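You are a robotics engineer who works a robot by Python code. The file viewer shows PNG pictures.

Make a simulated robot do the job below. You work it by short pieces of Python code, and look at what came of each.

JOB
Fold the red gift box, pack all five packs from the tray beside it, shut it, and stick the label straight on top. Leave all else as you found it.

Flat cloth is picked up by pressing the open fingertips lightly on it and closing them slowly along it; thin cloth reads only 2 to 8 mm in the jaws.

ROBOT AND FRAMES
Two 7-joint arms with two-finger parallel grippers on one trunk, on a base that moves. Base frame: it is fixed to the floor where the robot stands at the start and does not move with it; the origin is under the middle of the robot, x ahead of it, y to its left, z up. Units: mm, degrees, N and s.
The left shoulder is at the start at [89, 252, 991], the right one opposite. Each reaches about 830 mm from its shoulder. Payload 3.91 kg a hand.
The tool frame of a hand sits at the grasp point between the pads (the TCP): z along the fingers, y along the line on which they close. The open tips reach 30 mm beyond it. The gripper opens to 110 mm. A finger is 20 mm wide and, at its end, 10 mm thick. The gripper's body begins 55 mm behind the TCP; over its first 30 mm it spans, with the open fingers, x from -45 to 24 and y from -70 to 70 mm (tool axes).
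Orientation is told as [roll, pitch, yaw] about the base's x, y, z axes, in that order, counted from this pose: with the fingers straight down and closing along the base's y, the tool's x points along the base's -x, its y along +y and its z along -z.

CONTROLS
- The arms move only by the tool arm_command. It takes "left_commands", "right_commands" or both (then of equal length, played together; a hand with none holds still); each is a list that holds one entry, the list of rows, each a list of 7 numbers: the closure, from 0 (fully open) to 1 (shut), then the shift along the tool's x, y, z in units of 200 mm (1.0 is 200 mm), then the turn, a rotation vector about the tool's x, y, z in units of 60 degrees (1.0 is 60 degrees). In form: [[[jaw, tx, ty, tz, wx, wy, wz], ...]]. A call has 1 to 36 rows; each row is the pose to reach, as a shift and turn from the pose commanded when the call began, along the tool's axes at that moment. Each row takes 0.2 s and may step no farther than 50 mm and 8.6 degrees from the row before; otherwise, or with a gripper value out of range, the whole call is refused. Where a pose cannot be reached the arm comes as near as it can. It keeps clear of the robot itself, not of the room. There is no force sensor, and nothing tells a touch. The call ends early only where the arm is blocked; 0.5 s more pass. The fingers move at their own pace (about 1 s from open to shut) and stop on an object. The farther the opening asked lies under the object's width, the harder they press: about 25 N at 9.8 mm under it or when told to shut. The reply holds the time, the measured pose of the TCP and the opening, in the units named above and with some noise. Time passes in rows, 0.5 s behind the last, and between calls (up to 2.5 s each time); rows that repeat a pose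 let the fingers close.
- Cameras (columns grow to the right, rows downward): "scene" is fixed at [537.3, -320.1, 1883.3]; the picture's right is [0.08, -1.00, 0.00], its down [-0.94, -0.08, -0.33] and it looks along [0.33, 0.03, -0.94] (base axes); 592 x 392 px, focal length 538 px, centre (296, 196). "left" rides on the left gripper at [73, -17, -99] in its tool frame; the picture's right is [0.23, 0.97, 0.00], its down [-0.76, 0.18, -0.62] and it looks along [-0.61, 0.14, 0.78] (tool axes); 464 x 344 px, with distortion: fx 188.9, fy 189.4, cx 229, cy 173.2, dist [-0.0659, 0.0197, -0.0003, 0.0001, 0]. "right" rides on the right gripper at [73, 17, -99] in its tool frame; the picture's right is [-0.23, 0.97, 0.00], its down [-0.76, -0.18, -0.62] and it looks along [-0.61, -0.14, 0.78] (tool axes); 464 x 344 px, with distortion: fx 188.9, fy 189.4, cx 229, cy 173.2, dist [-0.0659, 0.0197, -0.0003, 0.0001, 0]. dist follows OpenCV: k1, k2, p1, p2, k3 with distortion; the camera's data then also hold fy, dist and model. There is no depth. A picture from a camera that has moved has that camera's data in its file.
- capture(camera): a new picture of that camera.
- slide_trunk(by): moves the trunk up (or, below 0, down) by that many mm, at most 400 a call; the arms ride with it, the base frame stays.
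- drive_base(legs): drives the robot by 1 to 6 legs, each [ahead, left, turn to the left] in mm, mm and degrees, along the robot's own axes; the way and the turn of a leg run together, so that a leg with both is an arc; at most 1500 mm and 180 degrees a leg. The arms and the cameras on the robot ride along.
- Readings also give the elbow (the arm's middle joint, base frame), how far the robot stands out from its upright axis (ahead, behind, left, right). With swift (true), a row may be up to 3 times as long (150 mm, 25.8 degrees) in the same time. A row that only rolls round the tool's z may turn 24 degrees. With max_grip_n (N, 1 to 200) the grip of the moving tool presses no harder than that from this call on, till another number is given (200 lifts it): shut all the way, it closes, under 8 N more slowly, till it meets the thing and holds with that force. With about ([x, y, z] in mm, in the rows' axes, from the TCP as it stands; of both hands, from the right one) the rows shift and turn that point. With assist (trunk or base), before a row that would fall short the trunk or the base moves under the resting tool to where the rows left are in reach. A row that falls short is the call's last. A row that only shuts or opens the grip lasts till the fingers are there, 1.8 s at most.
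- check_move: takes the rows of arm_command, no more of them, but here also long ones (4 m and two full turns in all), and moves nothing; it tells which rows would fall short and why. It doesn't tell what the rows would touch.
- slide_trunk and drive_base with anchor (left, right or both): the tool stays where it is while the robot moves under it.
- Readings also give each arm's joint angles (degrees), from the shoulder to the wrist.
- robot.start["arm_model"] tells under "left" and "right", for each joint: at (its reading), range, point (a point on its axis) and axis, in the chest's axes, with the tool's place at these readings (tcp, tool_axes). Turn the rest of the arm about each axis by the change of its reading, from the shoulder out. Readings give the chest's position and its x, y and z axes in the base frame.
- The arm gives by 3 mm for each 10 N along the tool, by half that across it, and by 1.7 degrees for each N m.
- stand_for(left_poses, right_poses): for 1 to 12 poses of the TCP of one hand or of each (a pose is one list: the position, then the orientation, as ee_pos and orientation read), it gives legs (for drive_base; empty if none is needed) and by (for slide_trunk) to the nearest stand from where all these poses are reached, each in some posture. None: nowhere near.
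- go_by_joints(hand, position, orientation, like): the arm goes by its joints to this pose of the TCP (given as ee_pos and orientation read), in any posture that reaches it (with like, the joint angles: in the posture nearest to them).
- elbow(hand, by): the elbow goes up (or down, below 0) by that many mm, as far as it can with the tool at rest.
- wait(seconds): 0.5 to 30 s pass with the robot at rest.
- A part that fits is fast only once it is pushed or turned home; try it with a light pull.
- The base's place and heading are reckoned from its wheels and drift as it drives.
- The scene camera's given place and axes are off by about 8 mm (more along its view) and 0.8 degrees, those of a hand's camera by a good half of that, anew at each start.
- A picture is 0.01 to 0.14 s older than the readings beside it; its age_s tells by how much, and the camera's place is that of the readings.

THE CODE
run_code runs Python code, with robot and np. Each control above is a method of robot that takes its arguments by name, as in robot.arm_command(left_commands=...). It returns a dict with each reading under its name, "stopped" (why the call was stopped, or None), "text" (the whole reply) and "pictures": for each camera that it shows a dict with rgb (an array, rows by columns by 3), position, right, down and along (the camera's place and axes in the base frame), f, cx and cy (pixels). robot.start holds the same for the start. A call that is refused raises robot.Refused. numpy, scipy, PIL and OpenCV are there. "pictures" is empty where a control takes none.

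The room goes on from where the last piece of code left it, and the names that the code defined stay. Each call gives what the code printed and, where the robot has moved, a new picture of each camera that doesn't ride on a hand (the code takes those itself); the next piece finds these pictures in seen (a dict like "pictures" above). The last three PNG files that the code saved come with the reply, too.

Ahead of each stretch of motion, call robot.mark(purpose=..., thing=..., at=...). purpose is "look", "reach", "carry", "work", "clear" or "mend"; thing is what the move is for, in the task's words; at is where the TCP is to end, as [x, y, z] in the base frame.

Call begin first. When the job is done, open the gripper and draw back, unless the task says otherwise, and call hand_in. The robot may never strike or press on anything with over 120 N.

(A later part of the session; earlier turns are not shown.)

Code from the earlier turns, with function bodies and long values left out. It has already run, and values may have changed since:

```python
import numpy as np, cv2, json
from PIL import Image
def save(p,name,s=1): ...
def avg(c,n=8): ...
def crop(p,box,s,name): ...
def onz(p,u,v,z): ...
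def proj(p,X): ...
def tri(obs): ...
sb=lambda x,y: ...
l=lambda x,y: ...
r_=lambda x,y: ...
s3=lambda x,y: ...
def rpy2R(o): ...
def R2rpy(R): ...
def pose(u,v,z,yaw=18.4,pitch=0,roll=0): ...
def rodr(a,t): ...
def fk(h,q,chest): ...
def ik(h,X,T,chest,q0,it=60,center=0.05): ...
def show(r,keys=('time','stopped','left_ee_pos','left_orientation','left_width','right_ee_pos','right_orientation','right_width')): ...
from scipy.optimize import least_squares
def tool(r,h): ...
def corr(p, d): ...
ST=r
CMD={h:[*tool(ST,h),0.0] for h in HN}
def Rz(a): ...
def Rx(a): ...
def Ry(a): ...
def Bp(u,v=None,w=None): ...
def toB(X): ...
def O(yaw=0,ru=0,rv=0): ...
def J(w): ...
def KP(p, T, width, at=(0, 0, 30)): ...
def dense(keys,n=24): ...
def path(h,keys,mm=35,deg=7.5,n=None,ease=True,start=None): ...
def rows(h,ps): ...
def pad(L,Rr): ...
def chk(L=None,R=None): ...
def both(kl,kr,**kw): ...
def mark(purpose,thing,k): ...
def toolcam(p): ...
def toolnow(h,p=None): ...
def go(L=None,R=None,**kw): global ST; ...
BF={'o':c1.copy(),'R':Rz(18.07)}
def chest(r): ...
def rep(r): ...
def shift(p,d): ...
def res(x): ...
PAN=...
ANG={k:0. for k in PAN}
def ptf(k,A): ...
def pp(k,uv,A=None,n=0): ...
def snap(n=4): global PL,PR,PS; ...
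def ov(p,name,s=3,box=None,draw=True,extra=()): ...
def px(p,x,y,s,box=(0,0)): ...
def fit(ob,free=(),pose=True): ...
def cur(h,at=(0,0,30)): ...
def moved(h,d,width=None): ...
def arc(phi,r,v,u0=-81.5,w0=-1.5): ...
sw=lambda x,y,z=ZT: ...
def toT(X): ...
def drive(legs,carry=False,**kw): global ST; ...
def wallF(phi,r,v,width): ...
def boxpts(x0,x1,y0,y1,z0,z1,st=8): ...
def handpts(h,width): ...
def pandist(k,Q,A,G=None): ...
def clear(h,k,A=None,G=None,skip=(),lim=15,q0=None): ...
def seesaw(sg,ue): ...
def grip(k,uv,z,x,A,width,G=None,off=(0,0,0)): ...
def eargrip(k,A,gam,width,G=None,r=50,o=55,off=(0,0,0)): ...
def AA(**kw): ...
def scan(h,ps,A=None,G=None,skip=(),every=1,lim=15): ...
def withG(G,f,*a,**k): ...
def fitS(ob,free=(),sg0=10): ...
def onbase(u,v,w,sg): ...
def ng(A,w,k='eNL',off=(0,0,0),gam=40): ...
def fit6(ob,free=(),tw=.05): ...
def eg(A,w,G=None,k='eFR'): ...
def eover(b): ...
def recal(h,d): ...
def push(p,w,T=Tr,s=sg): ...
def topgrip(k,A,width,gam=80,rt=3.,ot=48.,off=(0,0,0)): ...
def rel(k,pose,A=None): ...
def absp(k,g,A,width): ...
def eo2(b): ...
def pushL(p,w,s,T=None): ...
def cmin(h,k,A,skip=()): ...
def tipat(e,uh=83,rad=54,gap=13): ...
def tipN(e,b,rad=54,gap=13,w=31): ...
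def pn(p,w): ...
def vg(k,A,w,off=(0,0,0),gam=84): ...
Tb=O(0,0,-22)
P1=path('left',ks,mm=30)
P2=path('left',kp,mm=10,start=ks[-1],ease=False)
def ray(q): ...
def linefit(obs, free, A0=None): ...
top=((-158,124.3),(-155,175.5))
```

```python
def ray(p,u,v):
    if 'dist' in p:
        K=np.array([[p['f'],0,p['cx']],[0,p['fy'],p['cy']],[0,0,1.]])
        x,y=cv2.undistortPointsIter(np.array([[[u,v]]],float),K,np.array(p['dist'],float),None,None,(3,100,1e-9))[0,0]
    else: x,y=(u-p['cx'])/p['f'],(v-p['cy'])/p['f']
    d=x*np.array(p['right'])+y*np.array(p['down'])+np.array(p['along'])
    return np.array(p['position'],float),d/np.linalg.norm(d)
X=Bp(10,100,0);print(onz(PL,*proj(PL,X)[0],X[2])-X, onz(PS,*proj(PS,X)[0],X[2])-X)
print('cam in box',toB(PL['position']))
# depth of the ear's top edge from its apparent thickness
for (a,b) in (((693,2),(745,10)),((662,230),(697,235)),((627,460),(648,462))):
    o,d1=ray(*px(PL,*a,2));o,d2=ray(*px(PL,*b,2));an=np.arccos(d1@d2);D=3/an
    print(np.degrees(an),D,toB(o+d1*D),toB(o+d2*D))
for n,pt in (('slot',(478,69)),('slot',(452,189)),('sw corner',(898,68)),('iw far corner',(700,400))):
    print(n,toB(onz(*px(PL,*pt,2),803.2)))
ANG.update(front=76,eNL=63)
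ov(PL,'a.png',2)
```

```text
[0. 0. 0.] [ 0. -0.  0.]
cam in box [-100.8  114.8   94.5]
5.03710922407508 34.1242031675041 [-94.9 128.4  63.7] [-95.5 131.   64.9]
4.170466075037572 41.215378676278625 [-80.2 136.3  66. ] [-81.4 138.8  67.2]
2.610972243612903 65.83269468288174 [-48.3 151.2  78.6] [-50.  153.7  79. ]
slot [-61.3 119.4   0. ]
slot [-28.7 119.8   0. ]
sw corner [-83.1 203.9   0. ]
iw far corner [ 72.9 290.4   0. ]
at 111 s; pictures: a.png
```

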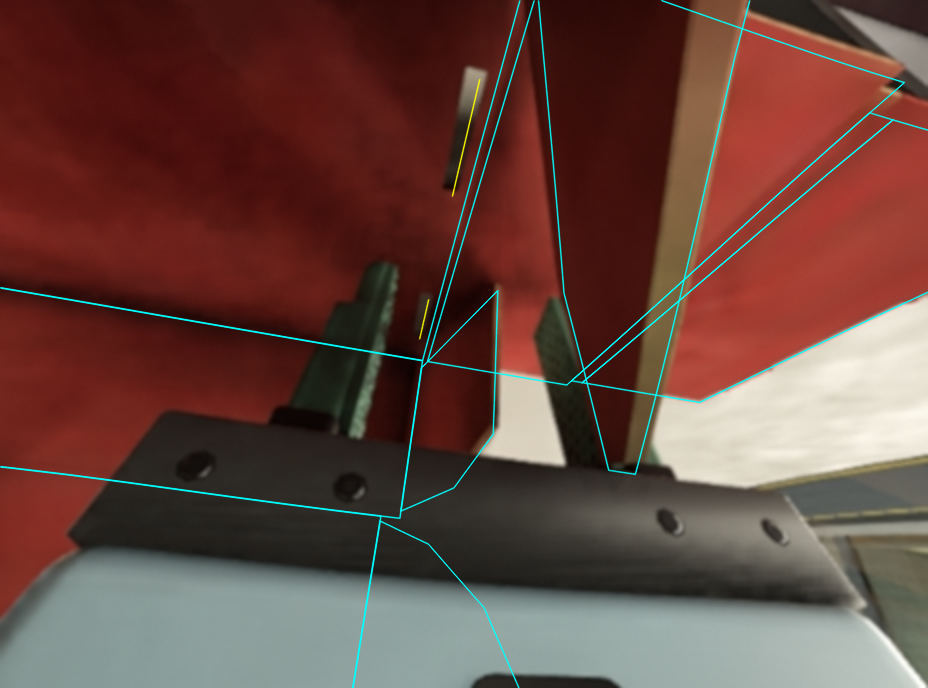

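```python
BF0=dict(o=BF['o'].copy(),R=BF['R'].copy())
im=PL['rgb'].astype(float);g=np.clip((im/255)**.55*255,0,255).astype(np.uint8)
q=dict(PL);q['rgb']=g
outs=[]
for f,e in ((67.4,64),(72,64),(76,64)):
    ANG.update(front=f,eNL=e)
    ov(q,'t.png',2.2,(230,0,400,260));outs.append(np.array(Image.open('t.png')))
Image.fromarray(np.hstack(outs)).save('a.png')
ov(q,'b.png',4,(230,0,400,260),draw=False)
```

```text
at 111 s; pictures: t.png, a.png, b.png
```

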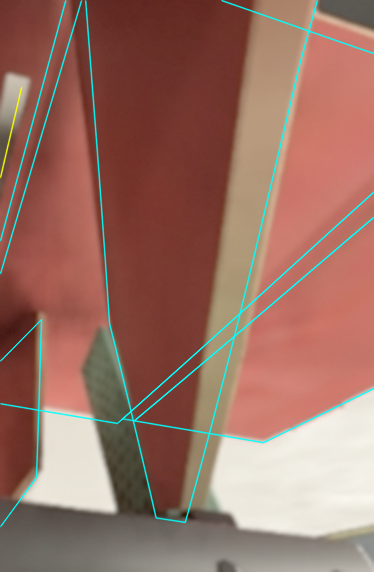

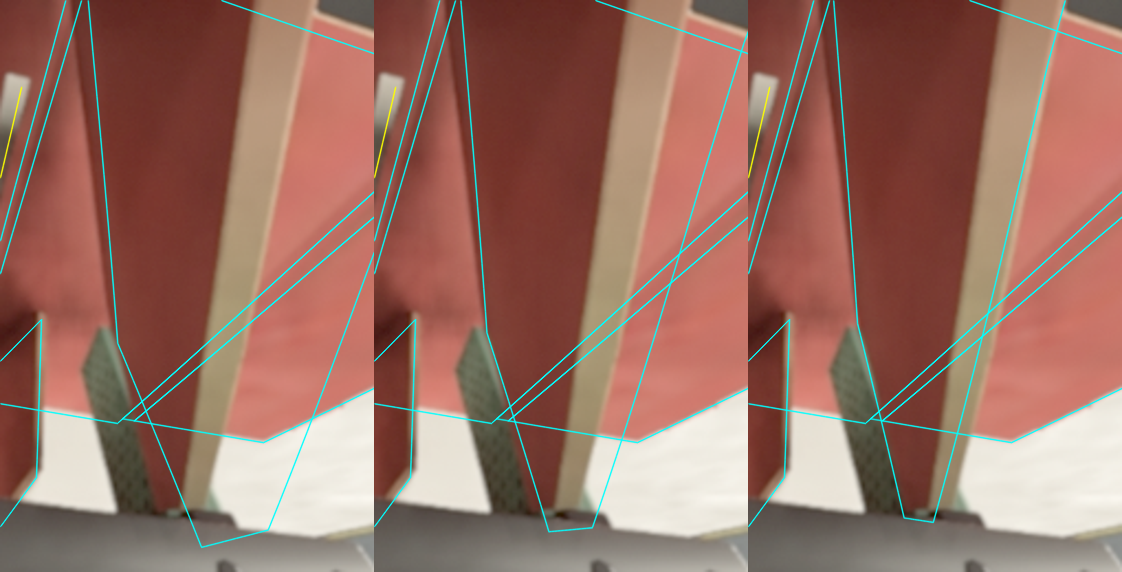

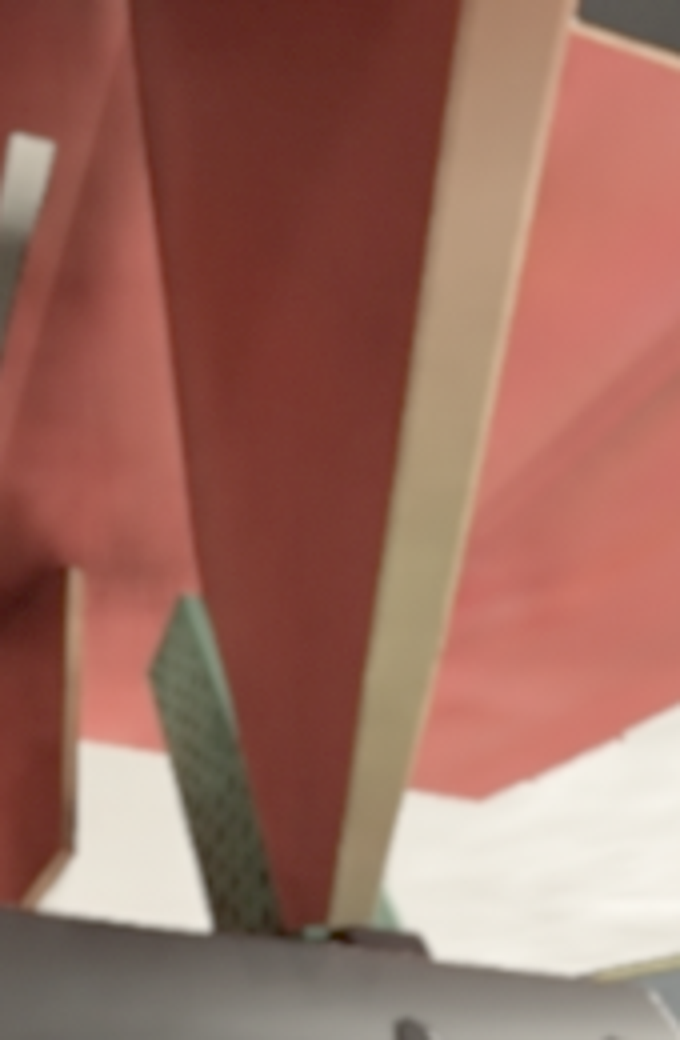

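```python
b=(230,0)
ANG.update(front=77,eNL=64)
fit([('eNL',(-86,199.6),px(PL,200,570,4,b)),('eNL',(-143,199.6),px(PL,288,925,4,b)),('base',(-59.4,120.2),px(PL,477,69,2)),('base',(-26.3,120.2),px(PL,452,189,2)),('swL',(-81.5,208),px(PL,898,68,2)),('iwL',(75.5,292),px(PL,700,400,2)),('eFL',(86,199.6),px(PL,495,287,2))],['front','eNL','eFL'])
ov(q,'a.png',2)
for uv in PAN['eNL'][3]: print(uv,pp('eNL',uv).round(1), (tool(ST,'left')[1].T@(Bp(pp('eNL',uv))-tool(ST,'left')[0])).round(1))
```

```text
moved [-1.6 -1.3  0. ] turn 0.06 o [ 558.8 -190.4  803.2] yaw 14.69 {'front': np.float64(77.3), 'eNL': np.float64(62.8), 'eFL': np.float64(74.2)} res [ 0.9  0.1 -0.4  0.3 -0.8 -0.1 -1.7  0.5  6.3  1.  -0.1  0.3  0.1 -0.3]
(-86, 124.3) [-82.5 124.3   4.4] [ 90.5 -13.8  -0.3]
(-86, 199.6) [-17.1 158.7  19.1] [24.6 20.9 10.6]
(-143, 199.6) [-29.7 158.7  74.7] [ 15.3  20.9 -45.6]
(-155, 175.5) [-53.2 147.7  81.7] [ 34.4   9.8 -60.9]
(-158, 124.3) [-98.3 124.3  74.6] [ 78.7 -13.9 -71.3]
at 111 s; pictures: a.png
```

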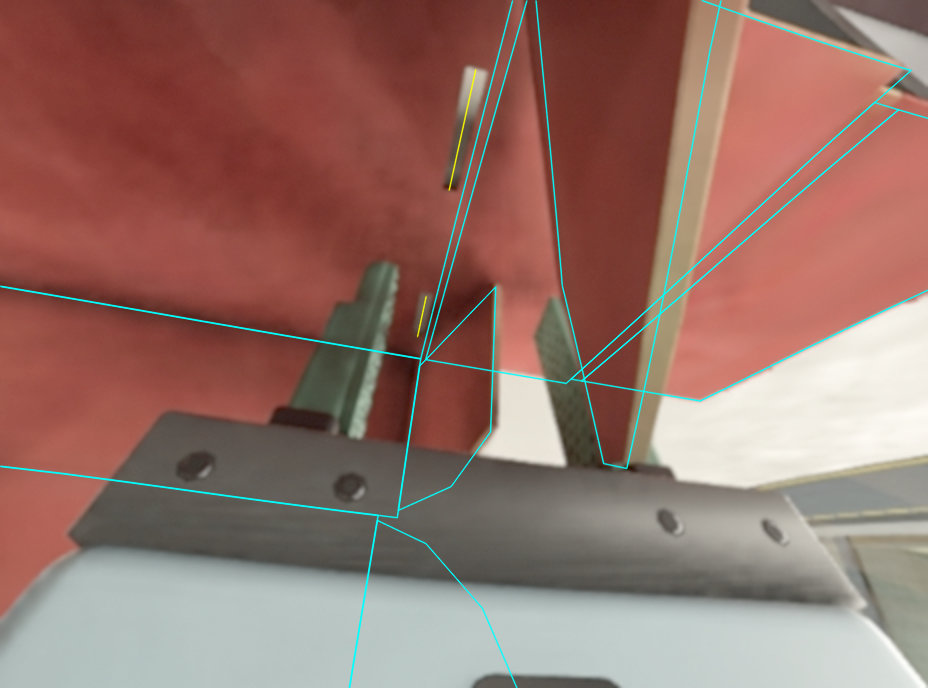

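```python
recal('left',(1,-2.1,.5))
g=rel('eFR',CMD['right'])
Rr=[absp('eFR',g,AA(back=b),0) for b in (88,84.5)]
print([toB(k[0]+30*k[1][:,2]) for k in Rr])
L1=[KP((8,137,8.2),Tb,54),KP((4.2,136,7.6),Tb,50)]
mark('work','back wall and left ears of the box',L1[-1])
go(L=L1,R=Rr)
ANG.update(back=85,front=80)
snap();ov(PL,'a.png',2);ov(PS,'c.png',3,(50,270,420,392))
```

```text
[array([  26.7, -123.6,   -2.7]), array([  26.6, -123.6,    0.7])]
t 111.4 rows 2
left tip [  5.4 136.7   8.6] dev [1.3 0.7 1. ] cam [0.1 1.7 1.3] fk [0.7 0.9 1.8] ang [ 0.   0.1 -0.3] w 50.2 q [ 97  35 -85 120  50 -89  80]
right tip [  29.4 -122.2    6.3] dev [2.  1.4 5.6] cam [1.6 0.9 5.6] fk [0.9 0.2 6.1] ang [-0.  -1.3 -0.1] w 2.6 q [ 120   36 -106  109  -99   74 -100]
at 111 s; pictures: scene, a.png, c.png
```

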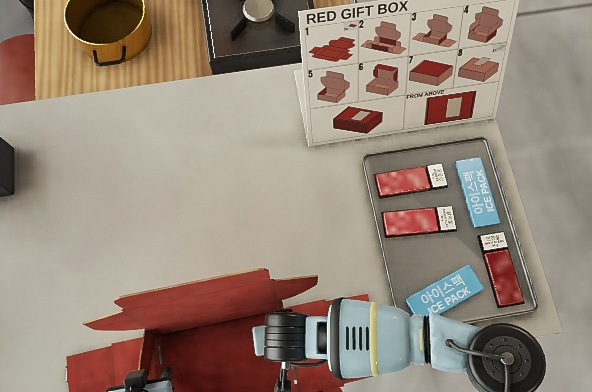

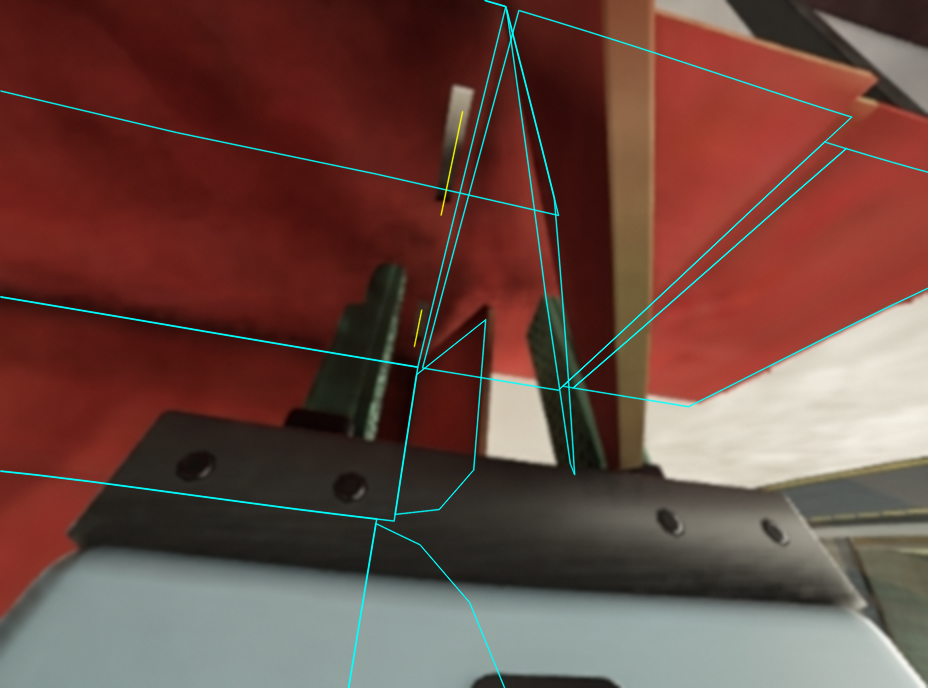

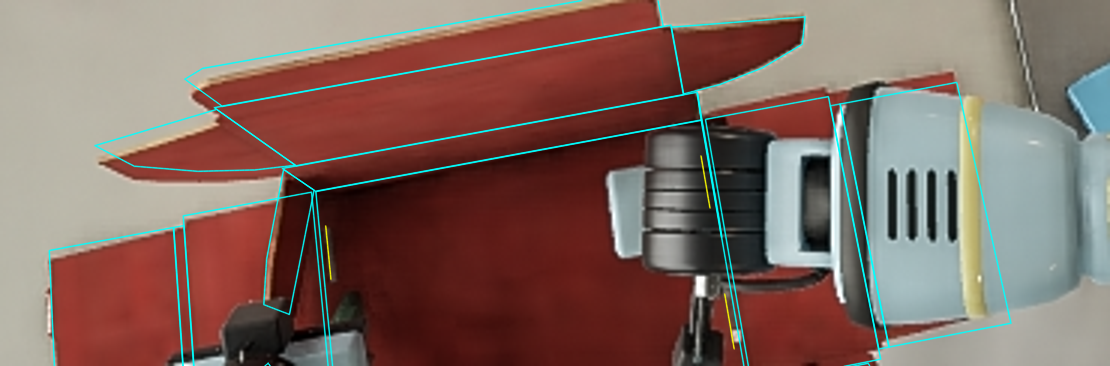

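```python
q=dict(PL);q['rgb']=np.clip((PL['rgb']/255.)**.55*255,0,255).astype(np.uint8)
ov(q,'a.png',4,(200,0,464,260),draw=False);ov(PS,'c.png',3,(50,250,420,392),draw=False);ov(PR,'b.png',2)
```

```text
at 111 s; pictures: a.png, c.png, b.png
```

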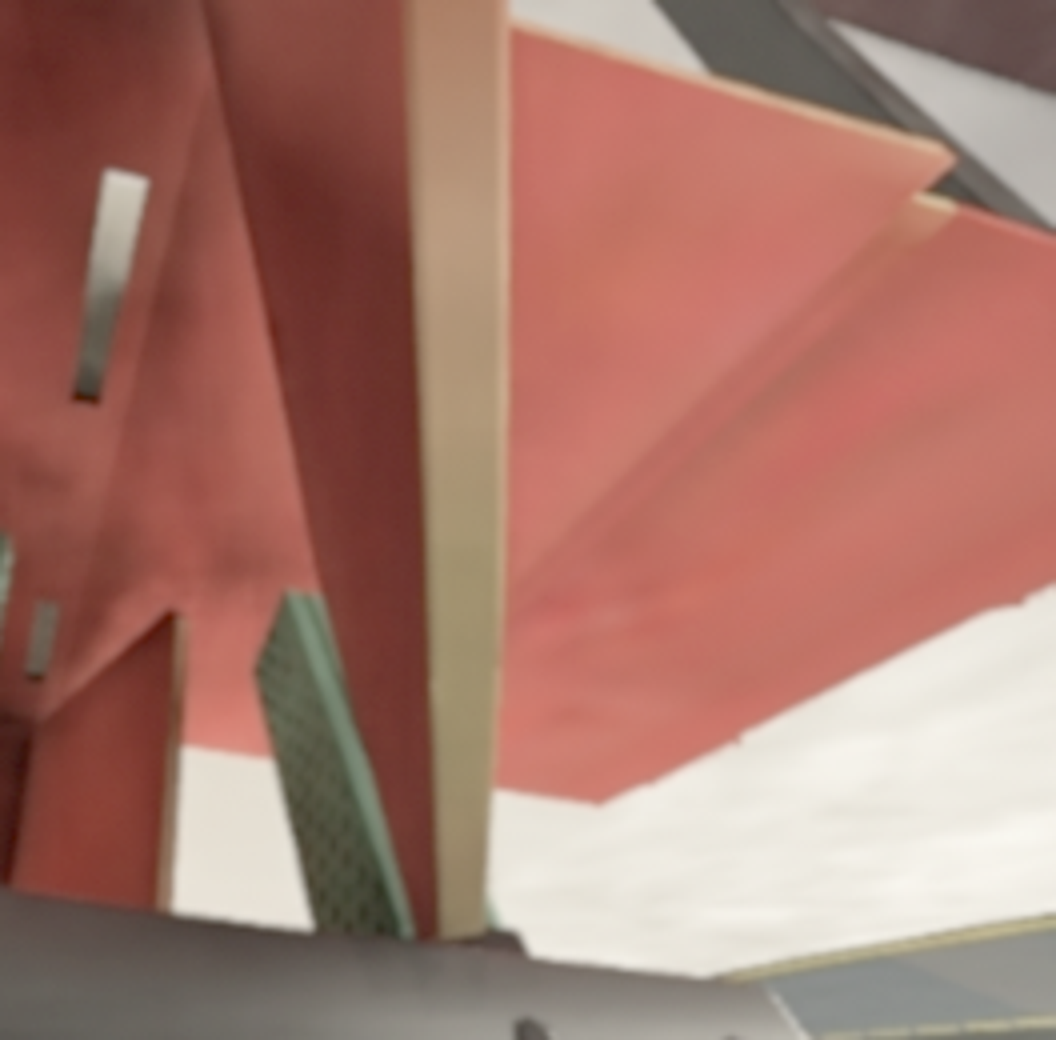

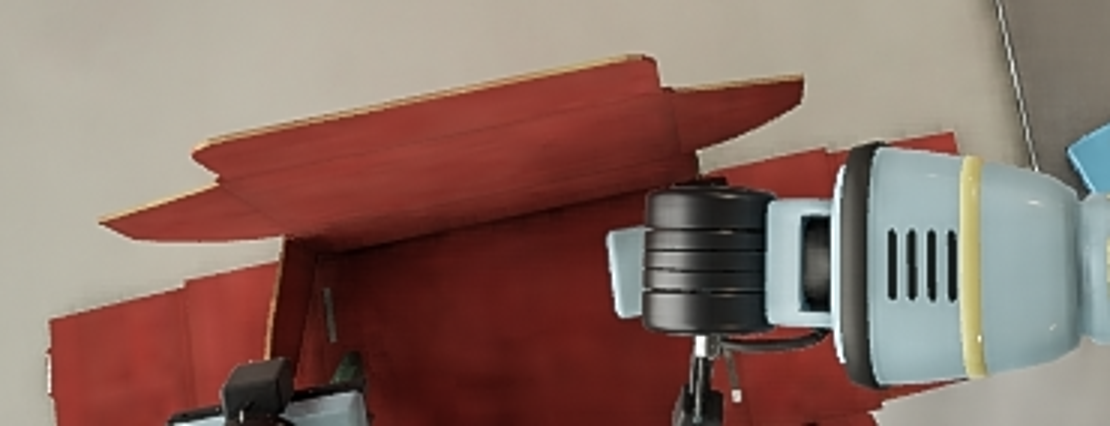

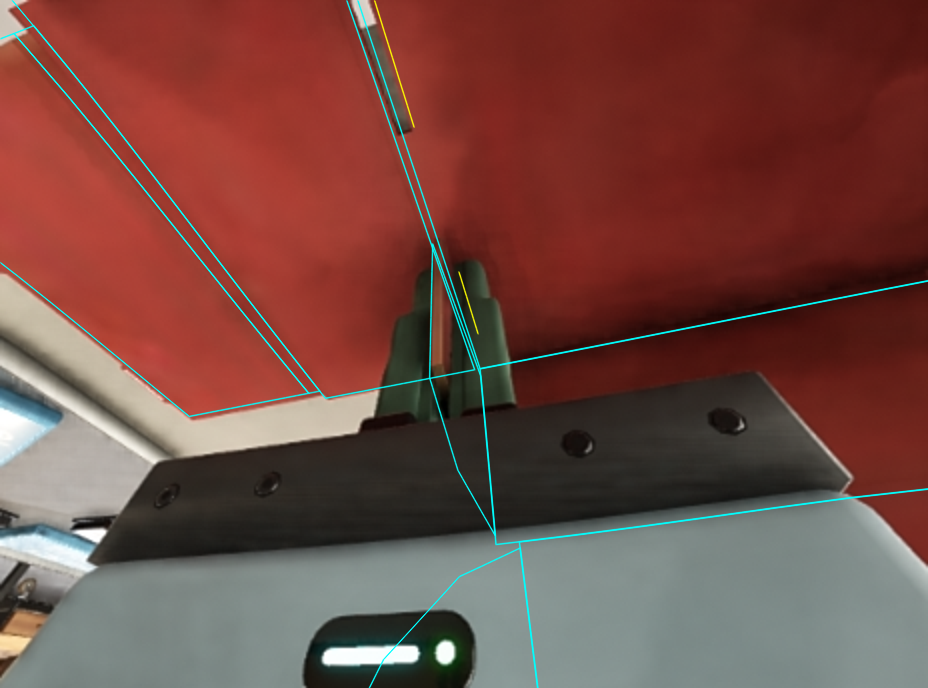

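```python
b=(200,0);bs=(50,250)
fit([('eNL',(-86,199.6),px(PL,314,572,4,b)),('base',(-59.4,120.2),px(PL,127,174,4,b)),('base',(-26.3,120.2),px(PL,86,402,4,b)),('base',(26.3,120.2),px(PL,47,603,4,b)),('base',(59.4,120.2),px(PL,34,679,4,b)),('swL',(-81.5,208),px(PL,950,160,4,b)),('iwL',(75.5,292),px(PL,602,803,4,b)),('eFL',(86,199.6),px(PL,178,614,4,b)),
 ('iwL',(75.5,292),px(PS,51,320,3,bs)),('iwR',(75.5,-292),px(PS,953,132,3,bs)),('swR',(81.5,-208),px(PS,826,149,3,bs)),('swL',(81.5,208),px(PS,186,280,3,bs)),('wL',(288,186.7),px(PS,100,222,3,bs)),('wR',(288,-186.7),px(PS,803,78,3,bs)),('iwR',(75.5,-292),px(PR,191,418,2)),('base',(-26.3,-120.2),px(PR,405,132,2))],['front','eNL','eFL','back'])
top=((-158,124.3),(-155,175.5))
r_=linefit([('eNL',*top,1.5,px(PL,408,10,4,b)),('eNL',*top,1.5,px(PL,422,450,4,b)),('eNL',*top,-1.5,px(PL,508,10,4,b)),('eNL',*top,-1.5,px(PL,505,450,4,b)),('eNL',(-86,124.3),(-86,199.6),1.5,px(PL,212,50,4,b)),('eNL',(-86,124.3),(-86,199.6),1.5,px(PL,295,480,4,b))],['front','eNL'])
ANG.update(r_)
ov(q,'a.png',2)
X,T=tool(ST,'left')
for k in ('eNL','eFL'):
  for uv in PAN[k][3]: print(k,uv,pp(k,uv).round(1), (T.T@(Bp(pp(k,uv))-X)).round(1))
print(cur('left'),cur('right'))
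```

```text
moved [-2.3 -1.   0. ] turn 1.22 o [ 556.8 -192.   803.2] yaw 15.91 {'front': np.float64(79.0), 'eNL': np.float64(60.9), 'eFL': np.float64(73.7), 'back': np.float64(85.8)} res [-0.  -0.  -3.3  0.3 -2.5  0.2 -1.   0.5 -0.9  1.   0.8  0.2 -1.  -0.1 -0.3  1.1 -0.8  1.4  0.3  1.4  0.1  1.4 -1.2  2.2 -2.2  0.4  0.   0.2  1.7  0.8  2.
 -1.5]
{'front': np.float64(73.3), 'eNL': np.float64(60.6)} res [-6.2 -2.2  6.   2.6 -1.5 -0.7]
eNL (-86, 124.3) [-82.8 124.3   4.3] [ 88.  -15.8  -0.8]
eNL (-86, 199.6) [-20.  161.3  23.2] [23.7 22.9  4.7]
eNL (-143, 199.6) [-36.4 161.3  77.8] [ 18.5  22.5 -52. ]
eNL (-155, 175.5) [-60.  149.5  83.2] [ 38.   10.  -65.7]
eNL (-158, 124.3) [-103.5  124.3   73.3] [ 81.5 -16.4 -72.5]
eFL (86, 124.3) [ 81.8 124.3   4.5] [-64.8 -11.2  60.4]
eFL (86, 199.6) [  9.8 145.5   9.8] [ 0.6  7.9 28.4]
eFL (142.5, 199.6) [ 14.  145.5  66.2] [-24.3   8.1 -22.3]
eFL (155, 175.5) [ 37.9 138.7  76.9] [-50.7   2.  -23.3]
eFL (158, 124.3) [ 87.2 124.3  76.3] [-96.5 -11.1  -4.2]
[  9.5 136.9   7.6] [  26.4 -123.2    0.7]
at 111 s; pictures: a.png
```

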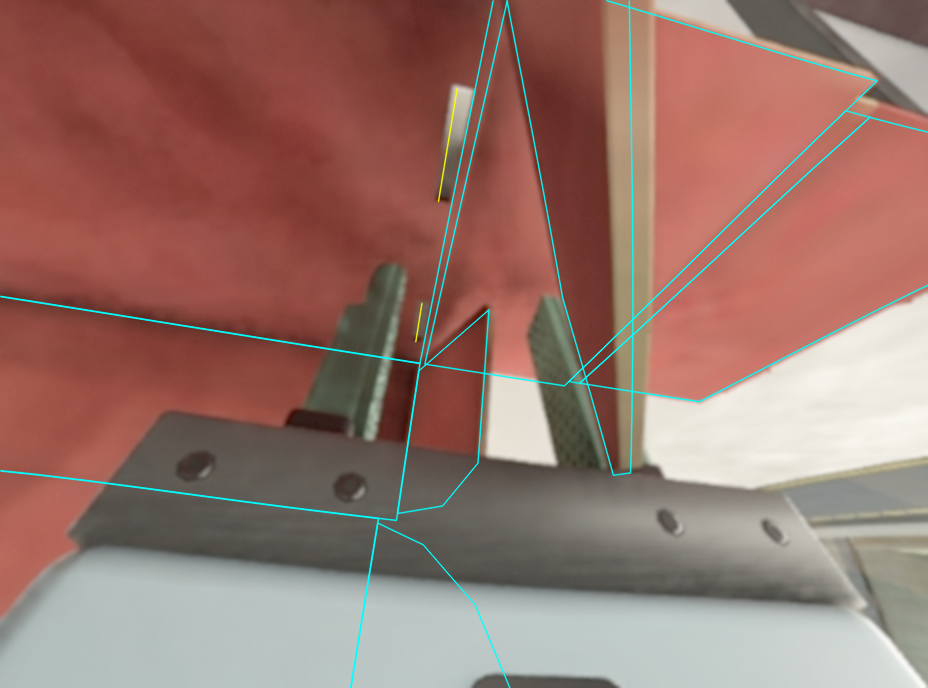

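```python
E=(24,0,-55);Tb2=O(0,0,-30)
print('edge now',cur('left',E))
keys=[KP((-47,138.5,86),O(0,0,-23),62,E),KP((-66,138.5,91),O(0,0,-27),62,E),KP((-84,138.5,88),Tb2,62,E),KP((-80,134,81),Tb2,48,E),KP((-70,131,77),Tb2,40,E),KP((-53.5,131,75.7),Tb2,40,E)]
P3=path('left',keys,mm=14,deg=4)
print([toB(k[0]+k[1]@np.array(E)).round(1) for k in P3])
scan('left',P3,skip=('eNL',),A=AA(front=70,eNL=62),lim=10)
chk(L=P3)
```

```text
edge now [-44.6 138.1  77.4]
[array([-46.3, 138.4,  83.5]), array([-58.1, 138.5,  88.9]), array([-72.6, 138.5,  89.9]), array([-82.6, 136.9,  85.5]), array([-73.3, 132. ,  78.3]), array([-60.2, 131. ,  76.2]), array([-53.5, 131. ,  75.7])]
l 0 {'body-eNL': 3} q[102  35 -90 121  51 -87  84] err0 mg23
l 1 {'body-eNL': 6} q[106  36 -94 125  49 -86  89] err0 mg19
l 2 {'body-eNL': 8} q[108  36 -97 129  46 -86  94] err0 mg15
l 3 {'body-eNL': 6} q[ 108   36 -100  131   43  -87   97] err0 mg13
l 4 {'body-eNL': 0} q[ 108   34 -100  129   43  -86   96] err0 mg15
l 5 {'fin-base': 10, 'fin-eFL': 3, 'fin-swL': 10, 'body-eNL': 0} q[107  34 -99 126  43 -84  94] err0 mg18
l 6 {'fin-base': 9, 'fin-eFL': 3, 'fin-swL': 9, 'body-eNL': 0, 'cam-front': 7, 'cam-eNL': 10} q[107  34 -99 125  43 -84  93] err0 mg19
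CHECK every row is in reach
at 111 s; pictures: scene
```

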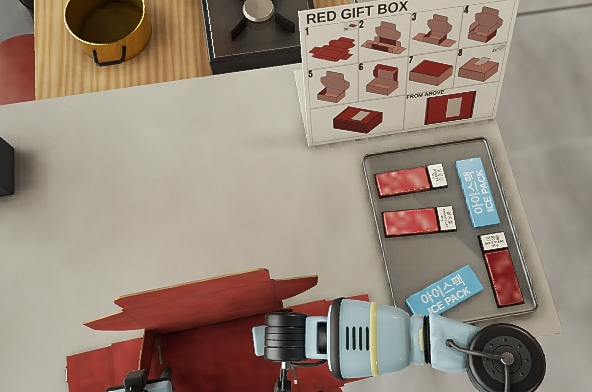

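```python
keys=[KP((-47,141,86),O(0,0,-23),60,E),KP((-66,141,91),O(0,0,-27),60,E),KP((-84,140,88),Tb2,60,E),KP((-80,134,81),Tb2,48,E),KP((-70,131,77),Tb2,40,E),KP((-53.5,131,75.7),Tb2,40,E)]
P3=path('left',keys,mm=10,deg=4)
mark('mend','front wall and left ears of the box',P3[-1])
go(L=P3)
ANG.update(front=84,eNL=70)
snap();ov(PL,'a.png',2);ov(PS,'c.png',3,(50,250,420,392))
```

```text
t 113.8 rows 10
left tip [  9.3 132.4  13.4] dev [-0.5  1.5 -0.7] cam [-1.   2.4 -0.5] fk [ 0.1  2.2 -0.1] ang [ 0.1 -0.  -0.6] w 39.6 q [ 97  35 -87 125  40 -90  86]
right tip [  29.2 -121.8    6.3] dev [2.1 1.4 5.6] cam [1.5 0.8 5.5] fk [0.6 0.6 5.4] ang [-0.  -1.4 -0.2] w 2.6 q [ 121   36 -108  109  -98   73  -99]
at 114 s; pictures: scene, a.png, c.png
```

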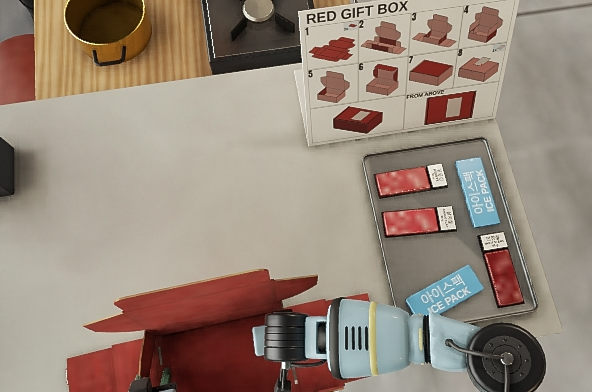

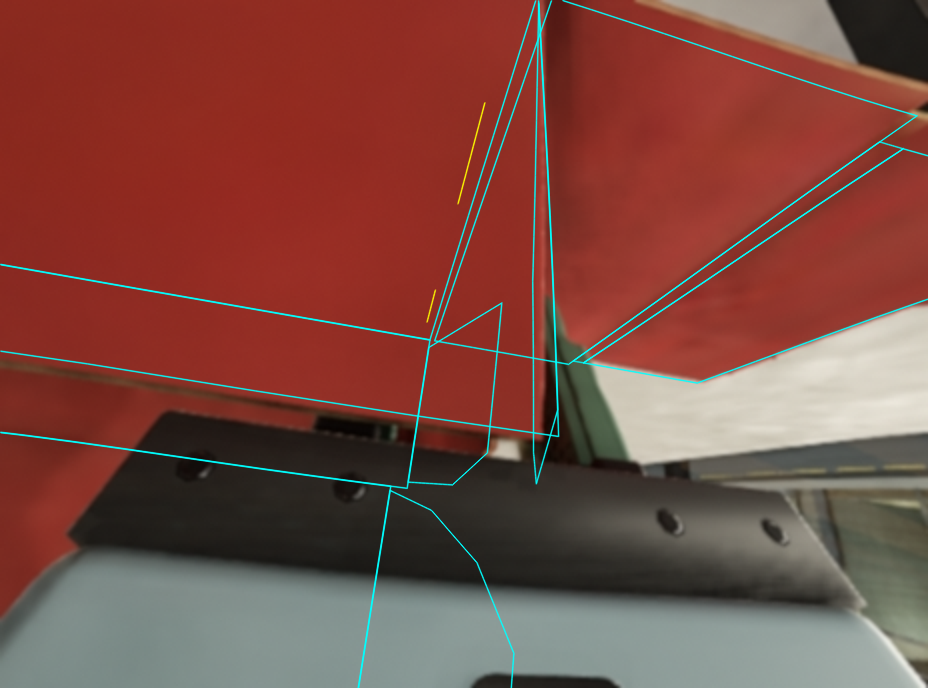

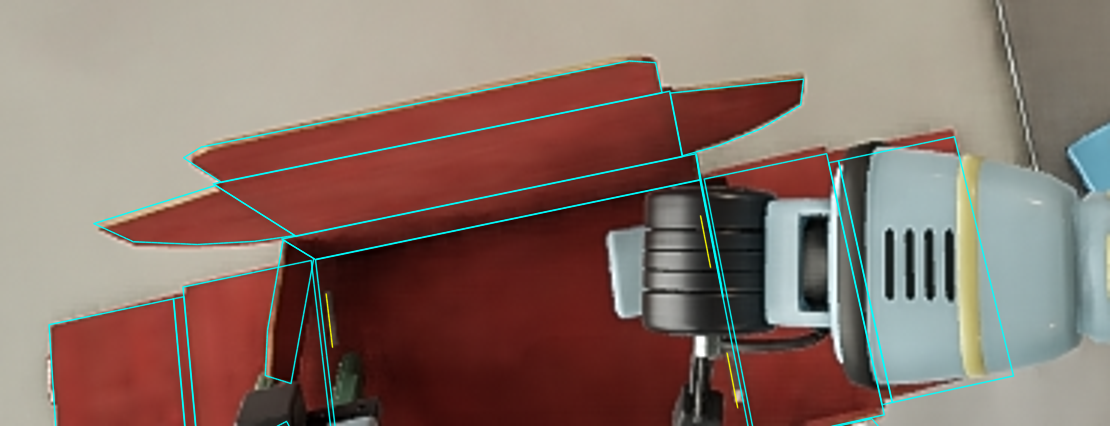

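```python
recal('left',(-.5,2,-.4))
P4=[KP((-53,129,75.7),Tb2,30,E),KP((-52.5,127,75.7),Tb2,18,E),KP((-52,125,75.7),Tb2,7,E),KP((-52,124.6,75.7),Tb2,0,E)]
mark('work','left ears of the box',P4[-1])
go(L=P4)
ANG.update(eNL=90,eFL=90)
snap();ov(PL,'a.png',2);ov(PS,'c.png',3,(50,250,420,392));ov(PR,'b.png',2)
```

```text
t 115.2 rows 4
left tip [ 11.6 124.5  14.2] dev [0.3 0.  0.1] cam [ 0.9 -1.2  0.8] fk [-1.3 -1.1  1. ] ang [ 0.1  0.1 -0.5] w 3.0 q [ 98  33 -88 124  40 -90  86]
right tip [  29.1 -121.8    6.3] dev [2.  1.4 5.6] cam [1.5 0.8 5.5] fk [0.3 0.4 6.5] ang [-0.  -1.4 -0.2] w 2.6 q [ 121   36 -108  109  -98   73  -99]
at 115 s; pictures: scene, a.png, c.png, b.png
```

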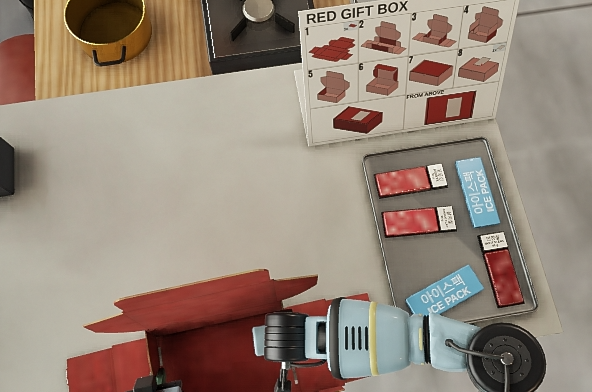

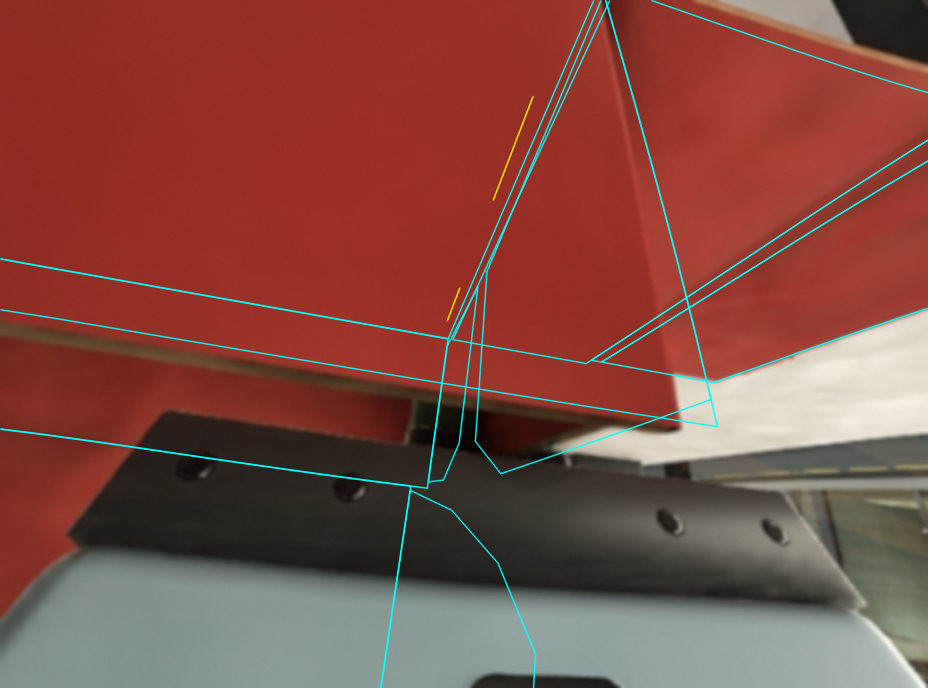

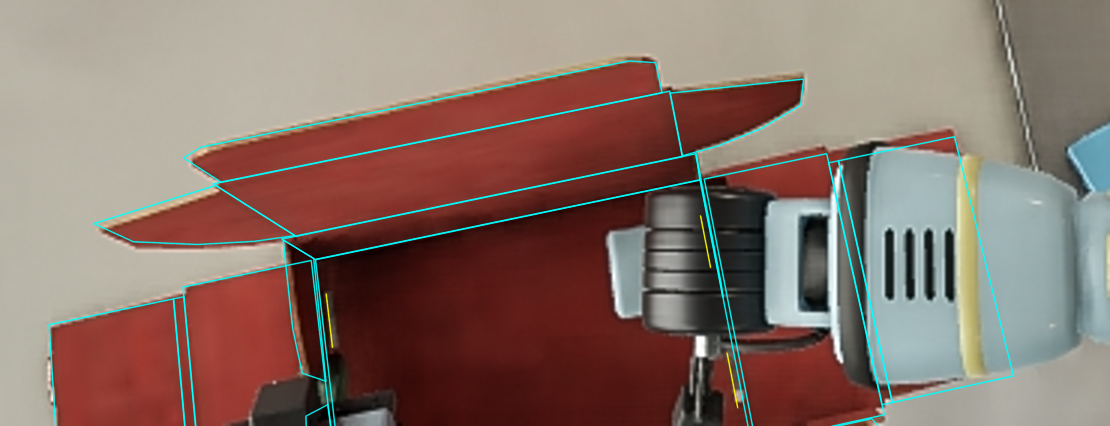

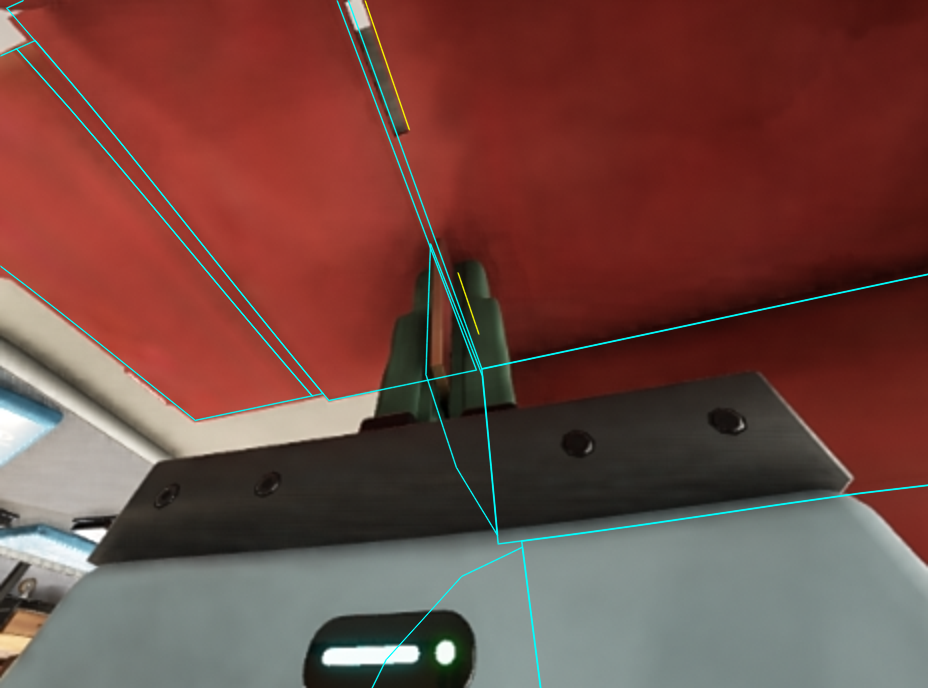

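```python
ANG.update(front=84.5,back=85.8,eFR=82)
for v in (-292,-250,0,250,292):
    X=Bp(0,v,0);print(v,'table edge u',round(-toT(X)[0],1),'T v',round(toT(X)[1],1))
OFF=(0,0,-26)
gN=lambda e,w,off=OFF: vg('eNR',AA(eNR=e),w,off)
k0=moved('right',(1.5,0,5.2))
k1=[k0[0]+BF['R']@[0,-4,1],k0[1],J(24)]
k2=[k1[0]+BF['R']@[-4,-2,50],k1[1],J(24)]
k3=KP((0,-140,100),O(-20,0,-5),24)
k4=gN(0,26,(0,0,-72));k5=gN(0,26)
print(toB(k5[0]+30*k5[1][:,2]))
PA=[k0,[k0[0]+BF['R']@[0,-2,0],k0[1],J(12)],k1]+path('right',[k2,k3,k4,k5],start=k1)
scan('right',PA,every=2,lim=10)
chk(R=PA)
PB=[gN(e,0) for e in (0,30,60,90,120,140,150,158,162,166)]
q0=np.array(ST['right_joint angles'],float)
for k in PA: clear('right',k,q0=q0)
for e,k in zip((0,30,60,90,120,140,150,158,162,166),PB):
    k=[k[0],k[1],J(3)];print(e,clear('right',k,AA(eNR=e),skip=('eNR',),lim=10,q0=q0))
```

```text
-292 table edge u -53.5 T v -290.9
-250 table edge u -52.0 T v -248.9
0 table edge u -43.2 T v 0.9
250 table edge u -34.4 T v 250.7
292 table edge u -32.9 T v 292.7
[ -87.6 -182.9   47.7]
r 0 {'fin-table': 8, 'fin-base': 5, 'fin-eFR': 0, 'fin-swR': 5} q[ 117   36 -103  107  -98   77 -101] err0 mg37
r 1 {'fin-table': 8, 'fin-base': 5, 'fin-eFR': 0, 'fin-swR': 5} q[ 116   37 -101  108  -99   78 -102] err0 mg36
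r 2 {'fin-table': 9, 'fin-base': 6, 'fin-eFR': 1, 'fin-swR': 6} q[ 115   37 -100  108 -100   79 -102] err0 mg36
r 3 {'fin-eFR': 1} q[ 116   38  -99  109  -98   80 -102] err0 mg35
r 4 {'fin-eFR': 3} q[ 120   39  -98  110  -94   83 -102] err0 mg32
r 5 {'fin-eFR': 9} q[122  40 -97 114 -93  84 -93] err0 mg30
r 6 {} q[125  42 -97 117 -92  84 -85] err0 mg27
r 8 {} q[126  45 -97 122 -91  84 -69] err0 mg22
r 10 {} q[125  49 -96 127 -91  84 -54] err0 mg17
r 12 {} q[124  53 -95 131 -92  83 -39] err0 mg13
r 14 {} q[122  57 -93 136 -93  83 -24] err0 mg8
r 16 {} q[120  61 -92 140 -94  83  -9] err0 mg4
r 18 {} q[ 113   60  -94  139 -103   80   -7] err0 mg5
CHECK every row is in reach
0 {} q[ 112   60  -93  139 -103   80   -7] err0 mg5
30 {} q[114  55 -94 131 -98  81 -42] err0 mg13
60 {} q[117  48 -95 123 -94  82 -72] err0 mg21
90 {} q[119  40 -98 119 -93  84 -99] err0 mg25
120 {} q[ 122   33 -100  117  -92   84 -123] err0 mg27
140 {} q[ 124   29 -103  119  -93   84 -138] err0 mg25
150 {} q[ 125   27 -105  120  -93   82 -145] err0 mg24
158 {'fin-front': 3} q[ 129   25 -108  121  -92   79 -150] err0 mg22
162 {'fin-front': 0} q[ 131   24 -111  122  -91   77 -153] err0 mg19
166 {'fin-front': 0} q[ 133   23 -113  123  -91   75 -156] err0 mg16
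at 115 s; pictures: scene
```

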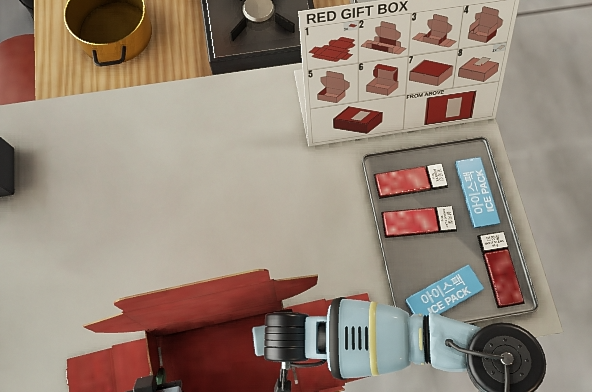

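```python
OFF=(0,0,-29)
gN=lambda e,w,off=OFF: vg('eNR',AA(eNR=e),w,off)
k4=gN(0,26,(0,0,-72));k5=gN(0,26)
P0=[k0,[k0[0]+BF['R']@[0,-2,0],k0[1],J(12)],k1]
mark('clear','far right ear of the box',k1)
go(L=[moved('left',(0,0,-1)),moved('left',(0,0,-2.2))],R=P0)
snap();ov(PS,'c.png',3,(50,250,420,392));ov(PR,'b.png',2)
```

```text
t 116.3 rows 3
left tip [ 12.1 124.5  14.2] dev [ 0.8 -0.   2.3] cam [ 0.6 -0.3  1.8] fk [-0.4 -1.5  3.5] ang [ 0.1  0.1 -0.6] w 2.6 q [ 98  33 -88 124  40 -90  86]
right tip [  27.2 -127.2    7.6] dev [-0.8 -0.1  0.8] cam [ 1.  -0.6 -0.1] fk [-1.  -0.5  1.3] ang [ 0.1 -0.2 -0.2] w 23.3 q [ 121   36 -107  108  -97   74 -101]
at 116 s; pictures: scene, c.png, b.png
```

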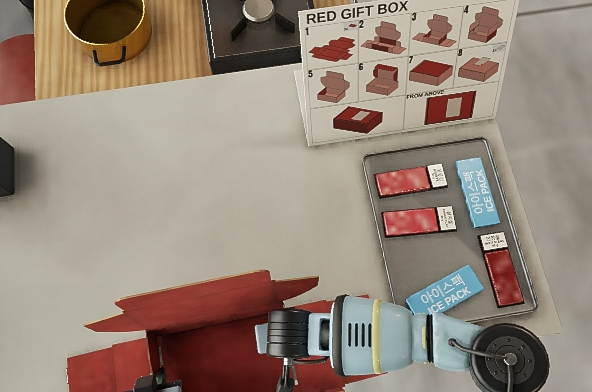

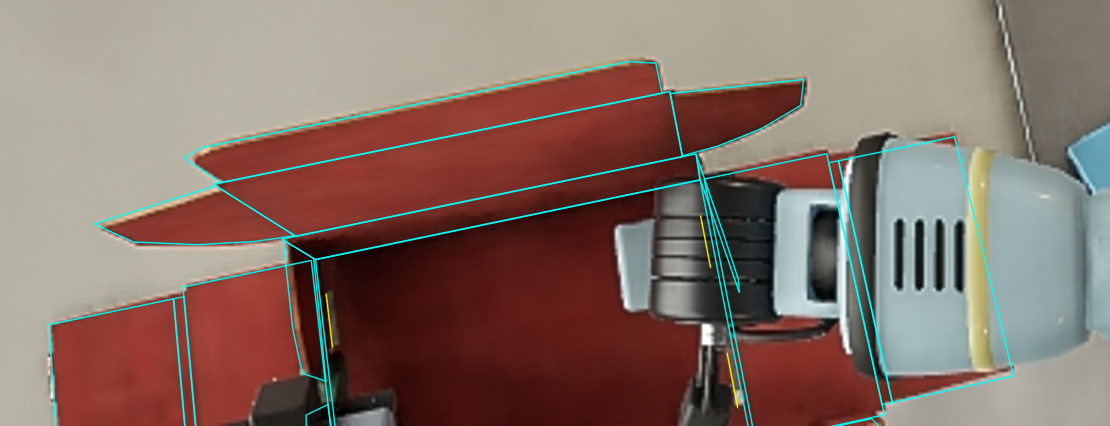

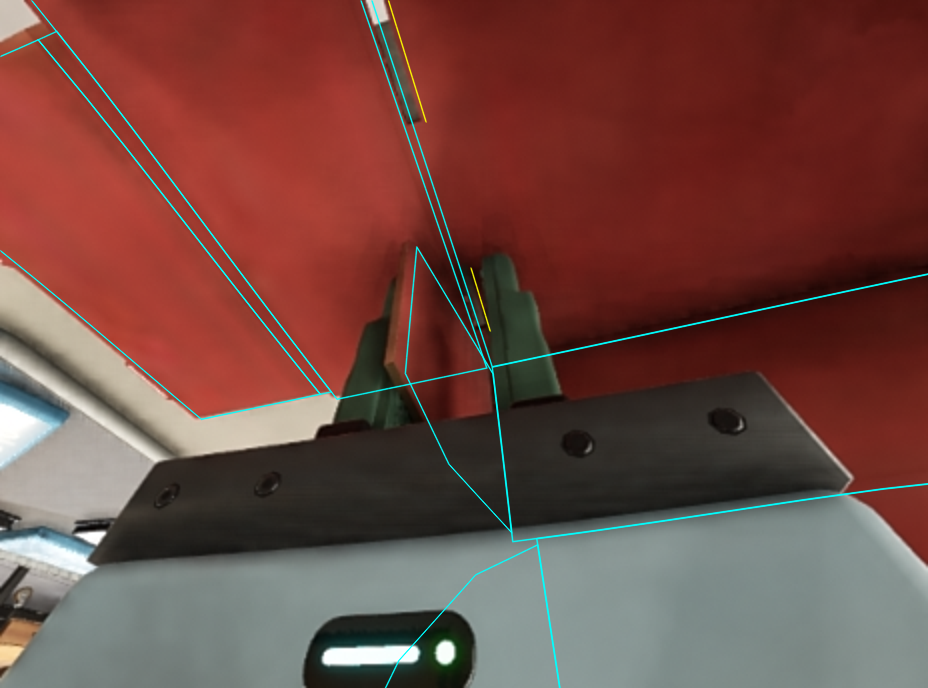

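```python
ANG['eFR']=79
k2=[k1[0]+BF['R']@[-4,-6,50],k1[1],J(28)]
k15=[k1[0]+BF['R']@[0,-4,10],k1[1],J(28)]
PA=path('right',[k15,k2,KP((0,-140,100),O(-20,0,-5),26),k4,k5])
mark('reach','near right ear of the box',PA[-1])
go(R=PA)
snap();ov(PS,'c.png',3,(50,250,420,392));ov(PR,'b.png',2)
```

```text
t 120.0 rows 16
left tip [ 11.9 124.5  14. ] dev [0.7 0.  2.2] cam [0.8 0.1 3.3] fk [-0.9 -1.2  2.8] ang [ 0.1  0.3 -0.6] w 2.6 q [ 97  33 -88 124  40 -90  86]
right tip [ -91.  -183.2   50.6] dev [-3.  0. -0.] cam [-1.2 -1.1 -1.4] fk [-3.  -0.7  0.1] ang [ 0.   0.1 -0.2] w 26.1 q [ 124   59 -105  140 -102   74   -6]
at 120 s; pictures: scene, c.png, b.png
```

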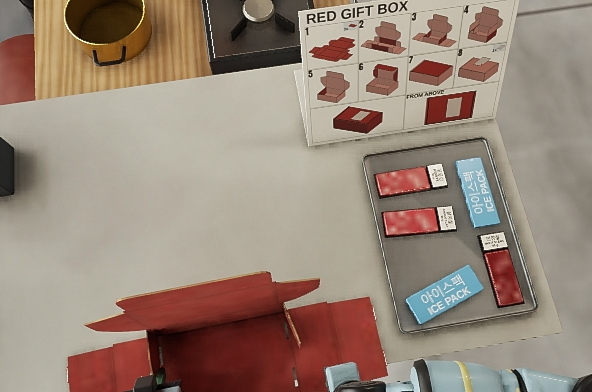

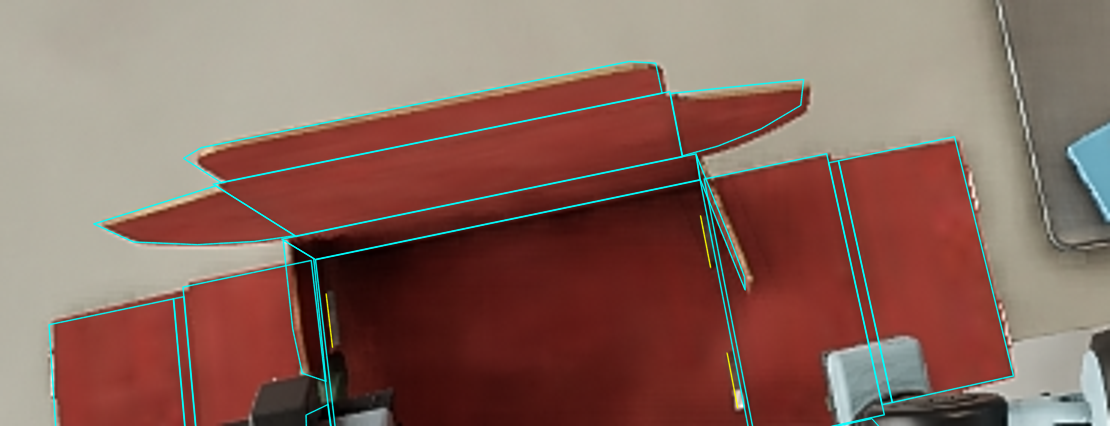

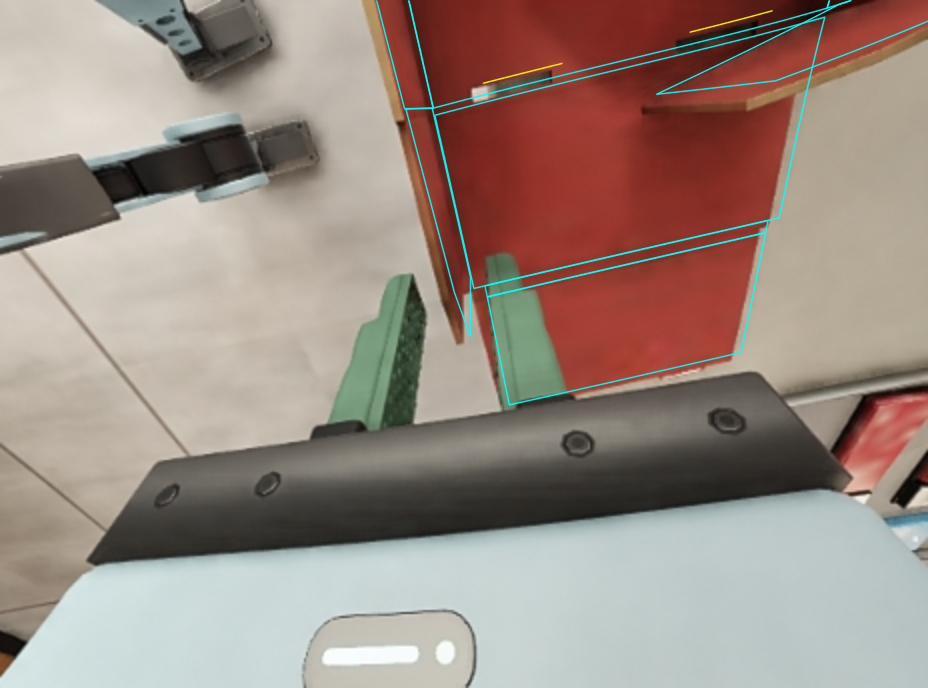

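```python
BFs=dict(o=BF['o'].copy(),R=BF['R'].copy())
fit([('base',(-59.4,-120.2),px(PR,472,96,2)),('base',(-26.3,-120.2),px(PR,552,75,2)),('base',(26.3,-120.2),px(PR,677,44,2)),('base',(59.4,-120.2),px(PR,756,25,2)),('iwR',(75.5,-292),px(PR,731,360,2)),('swR',(81.5,-208),px(PR,769,222,2)),('front',(-160,-124.3),px(PR,400,121,2)),('eNR',(-143,-199.6),px(PR,459,343,2)),('eFR',(142.5,-199.6),px(PR,645,110,2)),('eFR',(155,-175.5),px(PR,748,105,2))],['front','eFR'])
print('hinge old/new',BFs['o']+BFs['R']@[-81.5,-124.3,0],Bp(-81.5,-124.3,0))
X,T=tool(ST,'right');print('ear grip point in tool',T.T@(Bp(pp('eNR',(-140,-183)))-X))
X,T=toolnow('right');print('ear grip point in tool(cam)',T.T@(Bp(pp('eNR',(-140,-183)))-X))
ov(PR,'b.png',2)
```

```text
moved [-4.8 -3.1  0. ] turn -0.42 o [ 553.  -196.4  803.2] yaw 15.49 {'front': np.float64(87.3), 'eFR': np.float64(75.3)} res [ -0.9  -1.1  -1.6  -0.2  -1.1   0.6  -0.2   0.3  -1.1  -0.5  -1.8   2.6  -0.3   0.5   1.8   0.1  53.8   3.5  69.5 -20.1]
hinge old/new [ 512.5 -333.9  803.2] [ 507.7 -337.9  803.2]
ear grip point in tool [-1.5  1.3 22. ]
ear grip point in tool(cam) [-0.2 -0.4 20.7]
at 120 s; pictures: b.png
```

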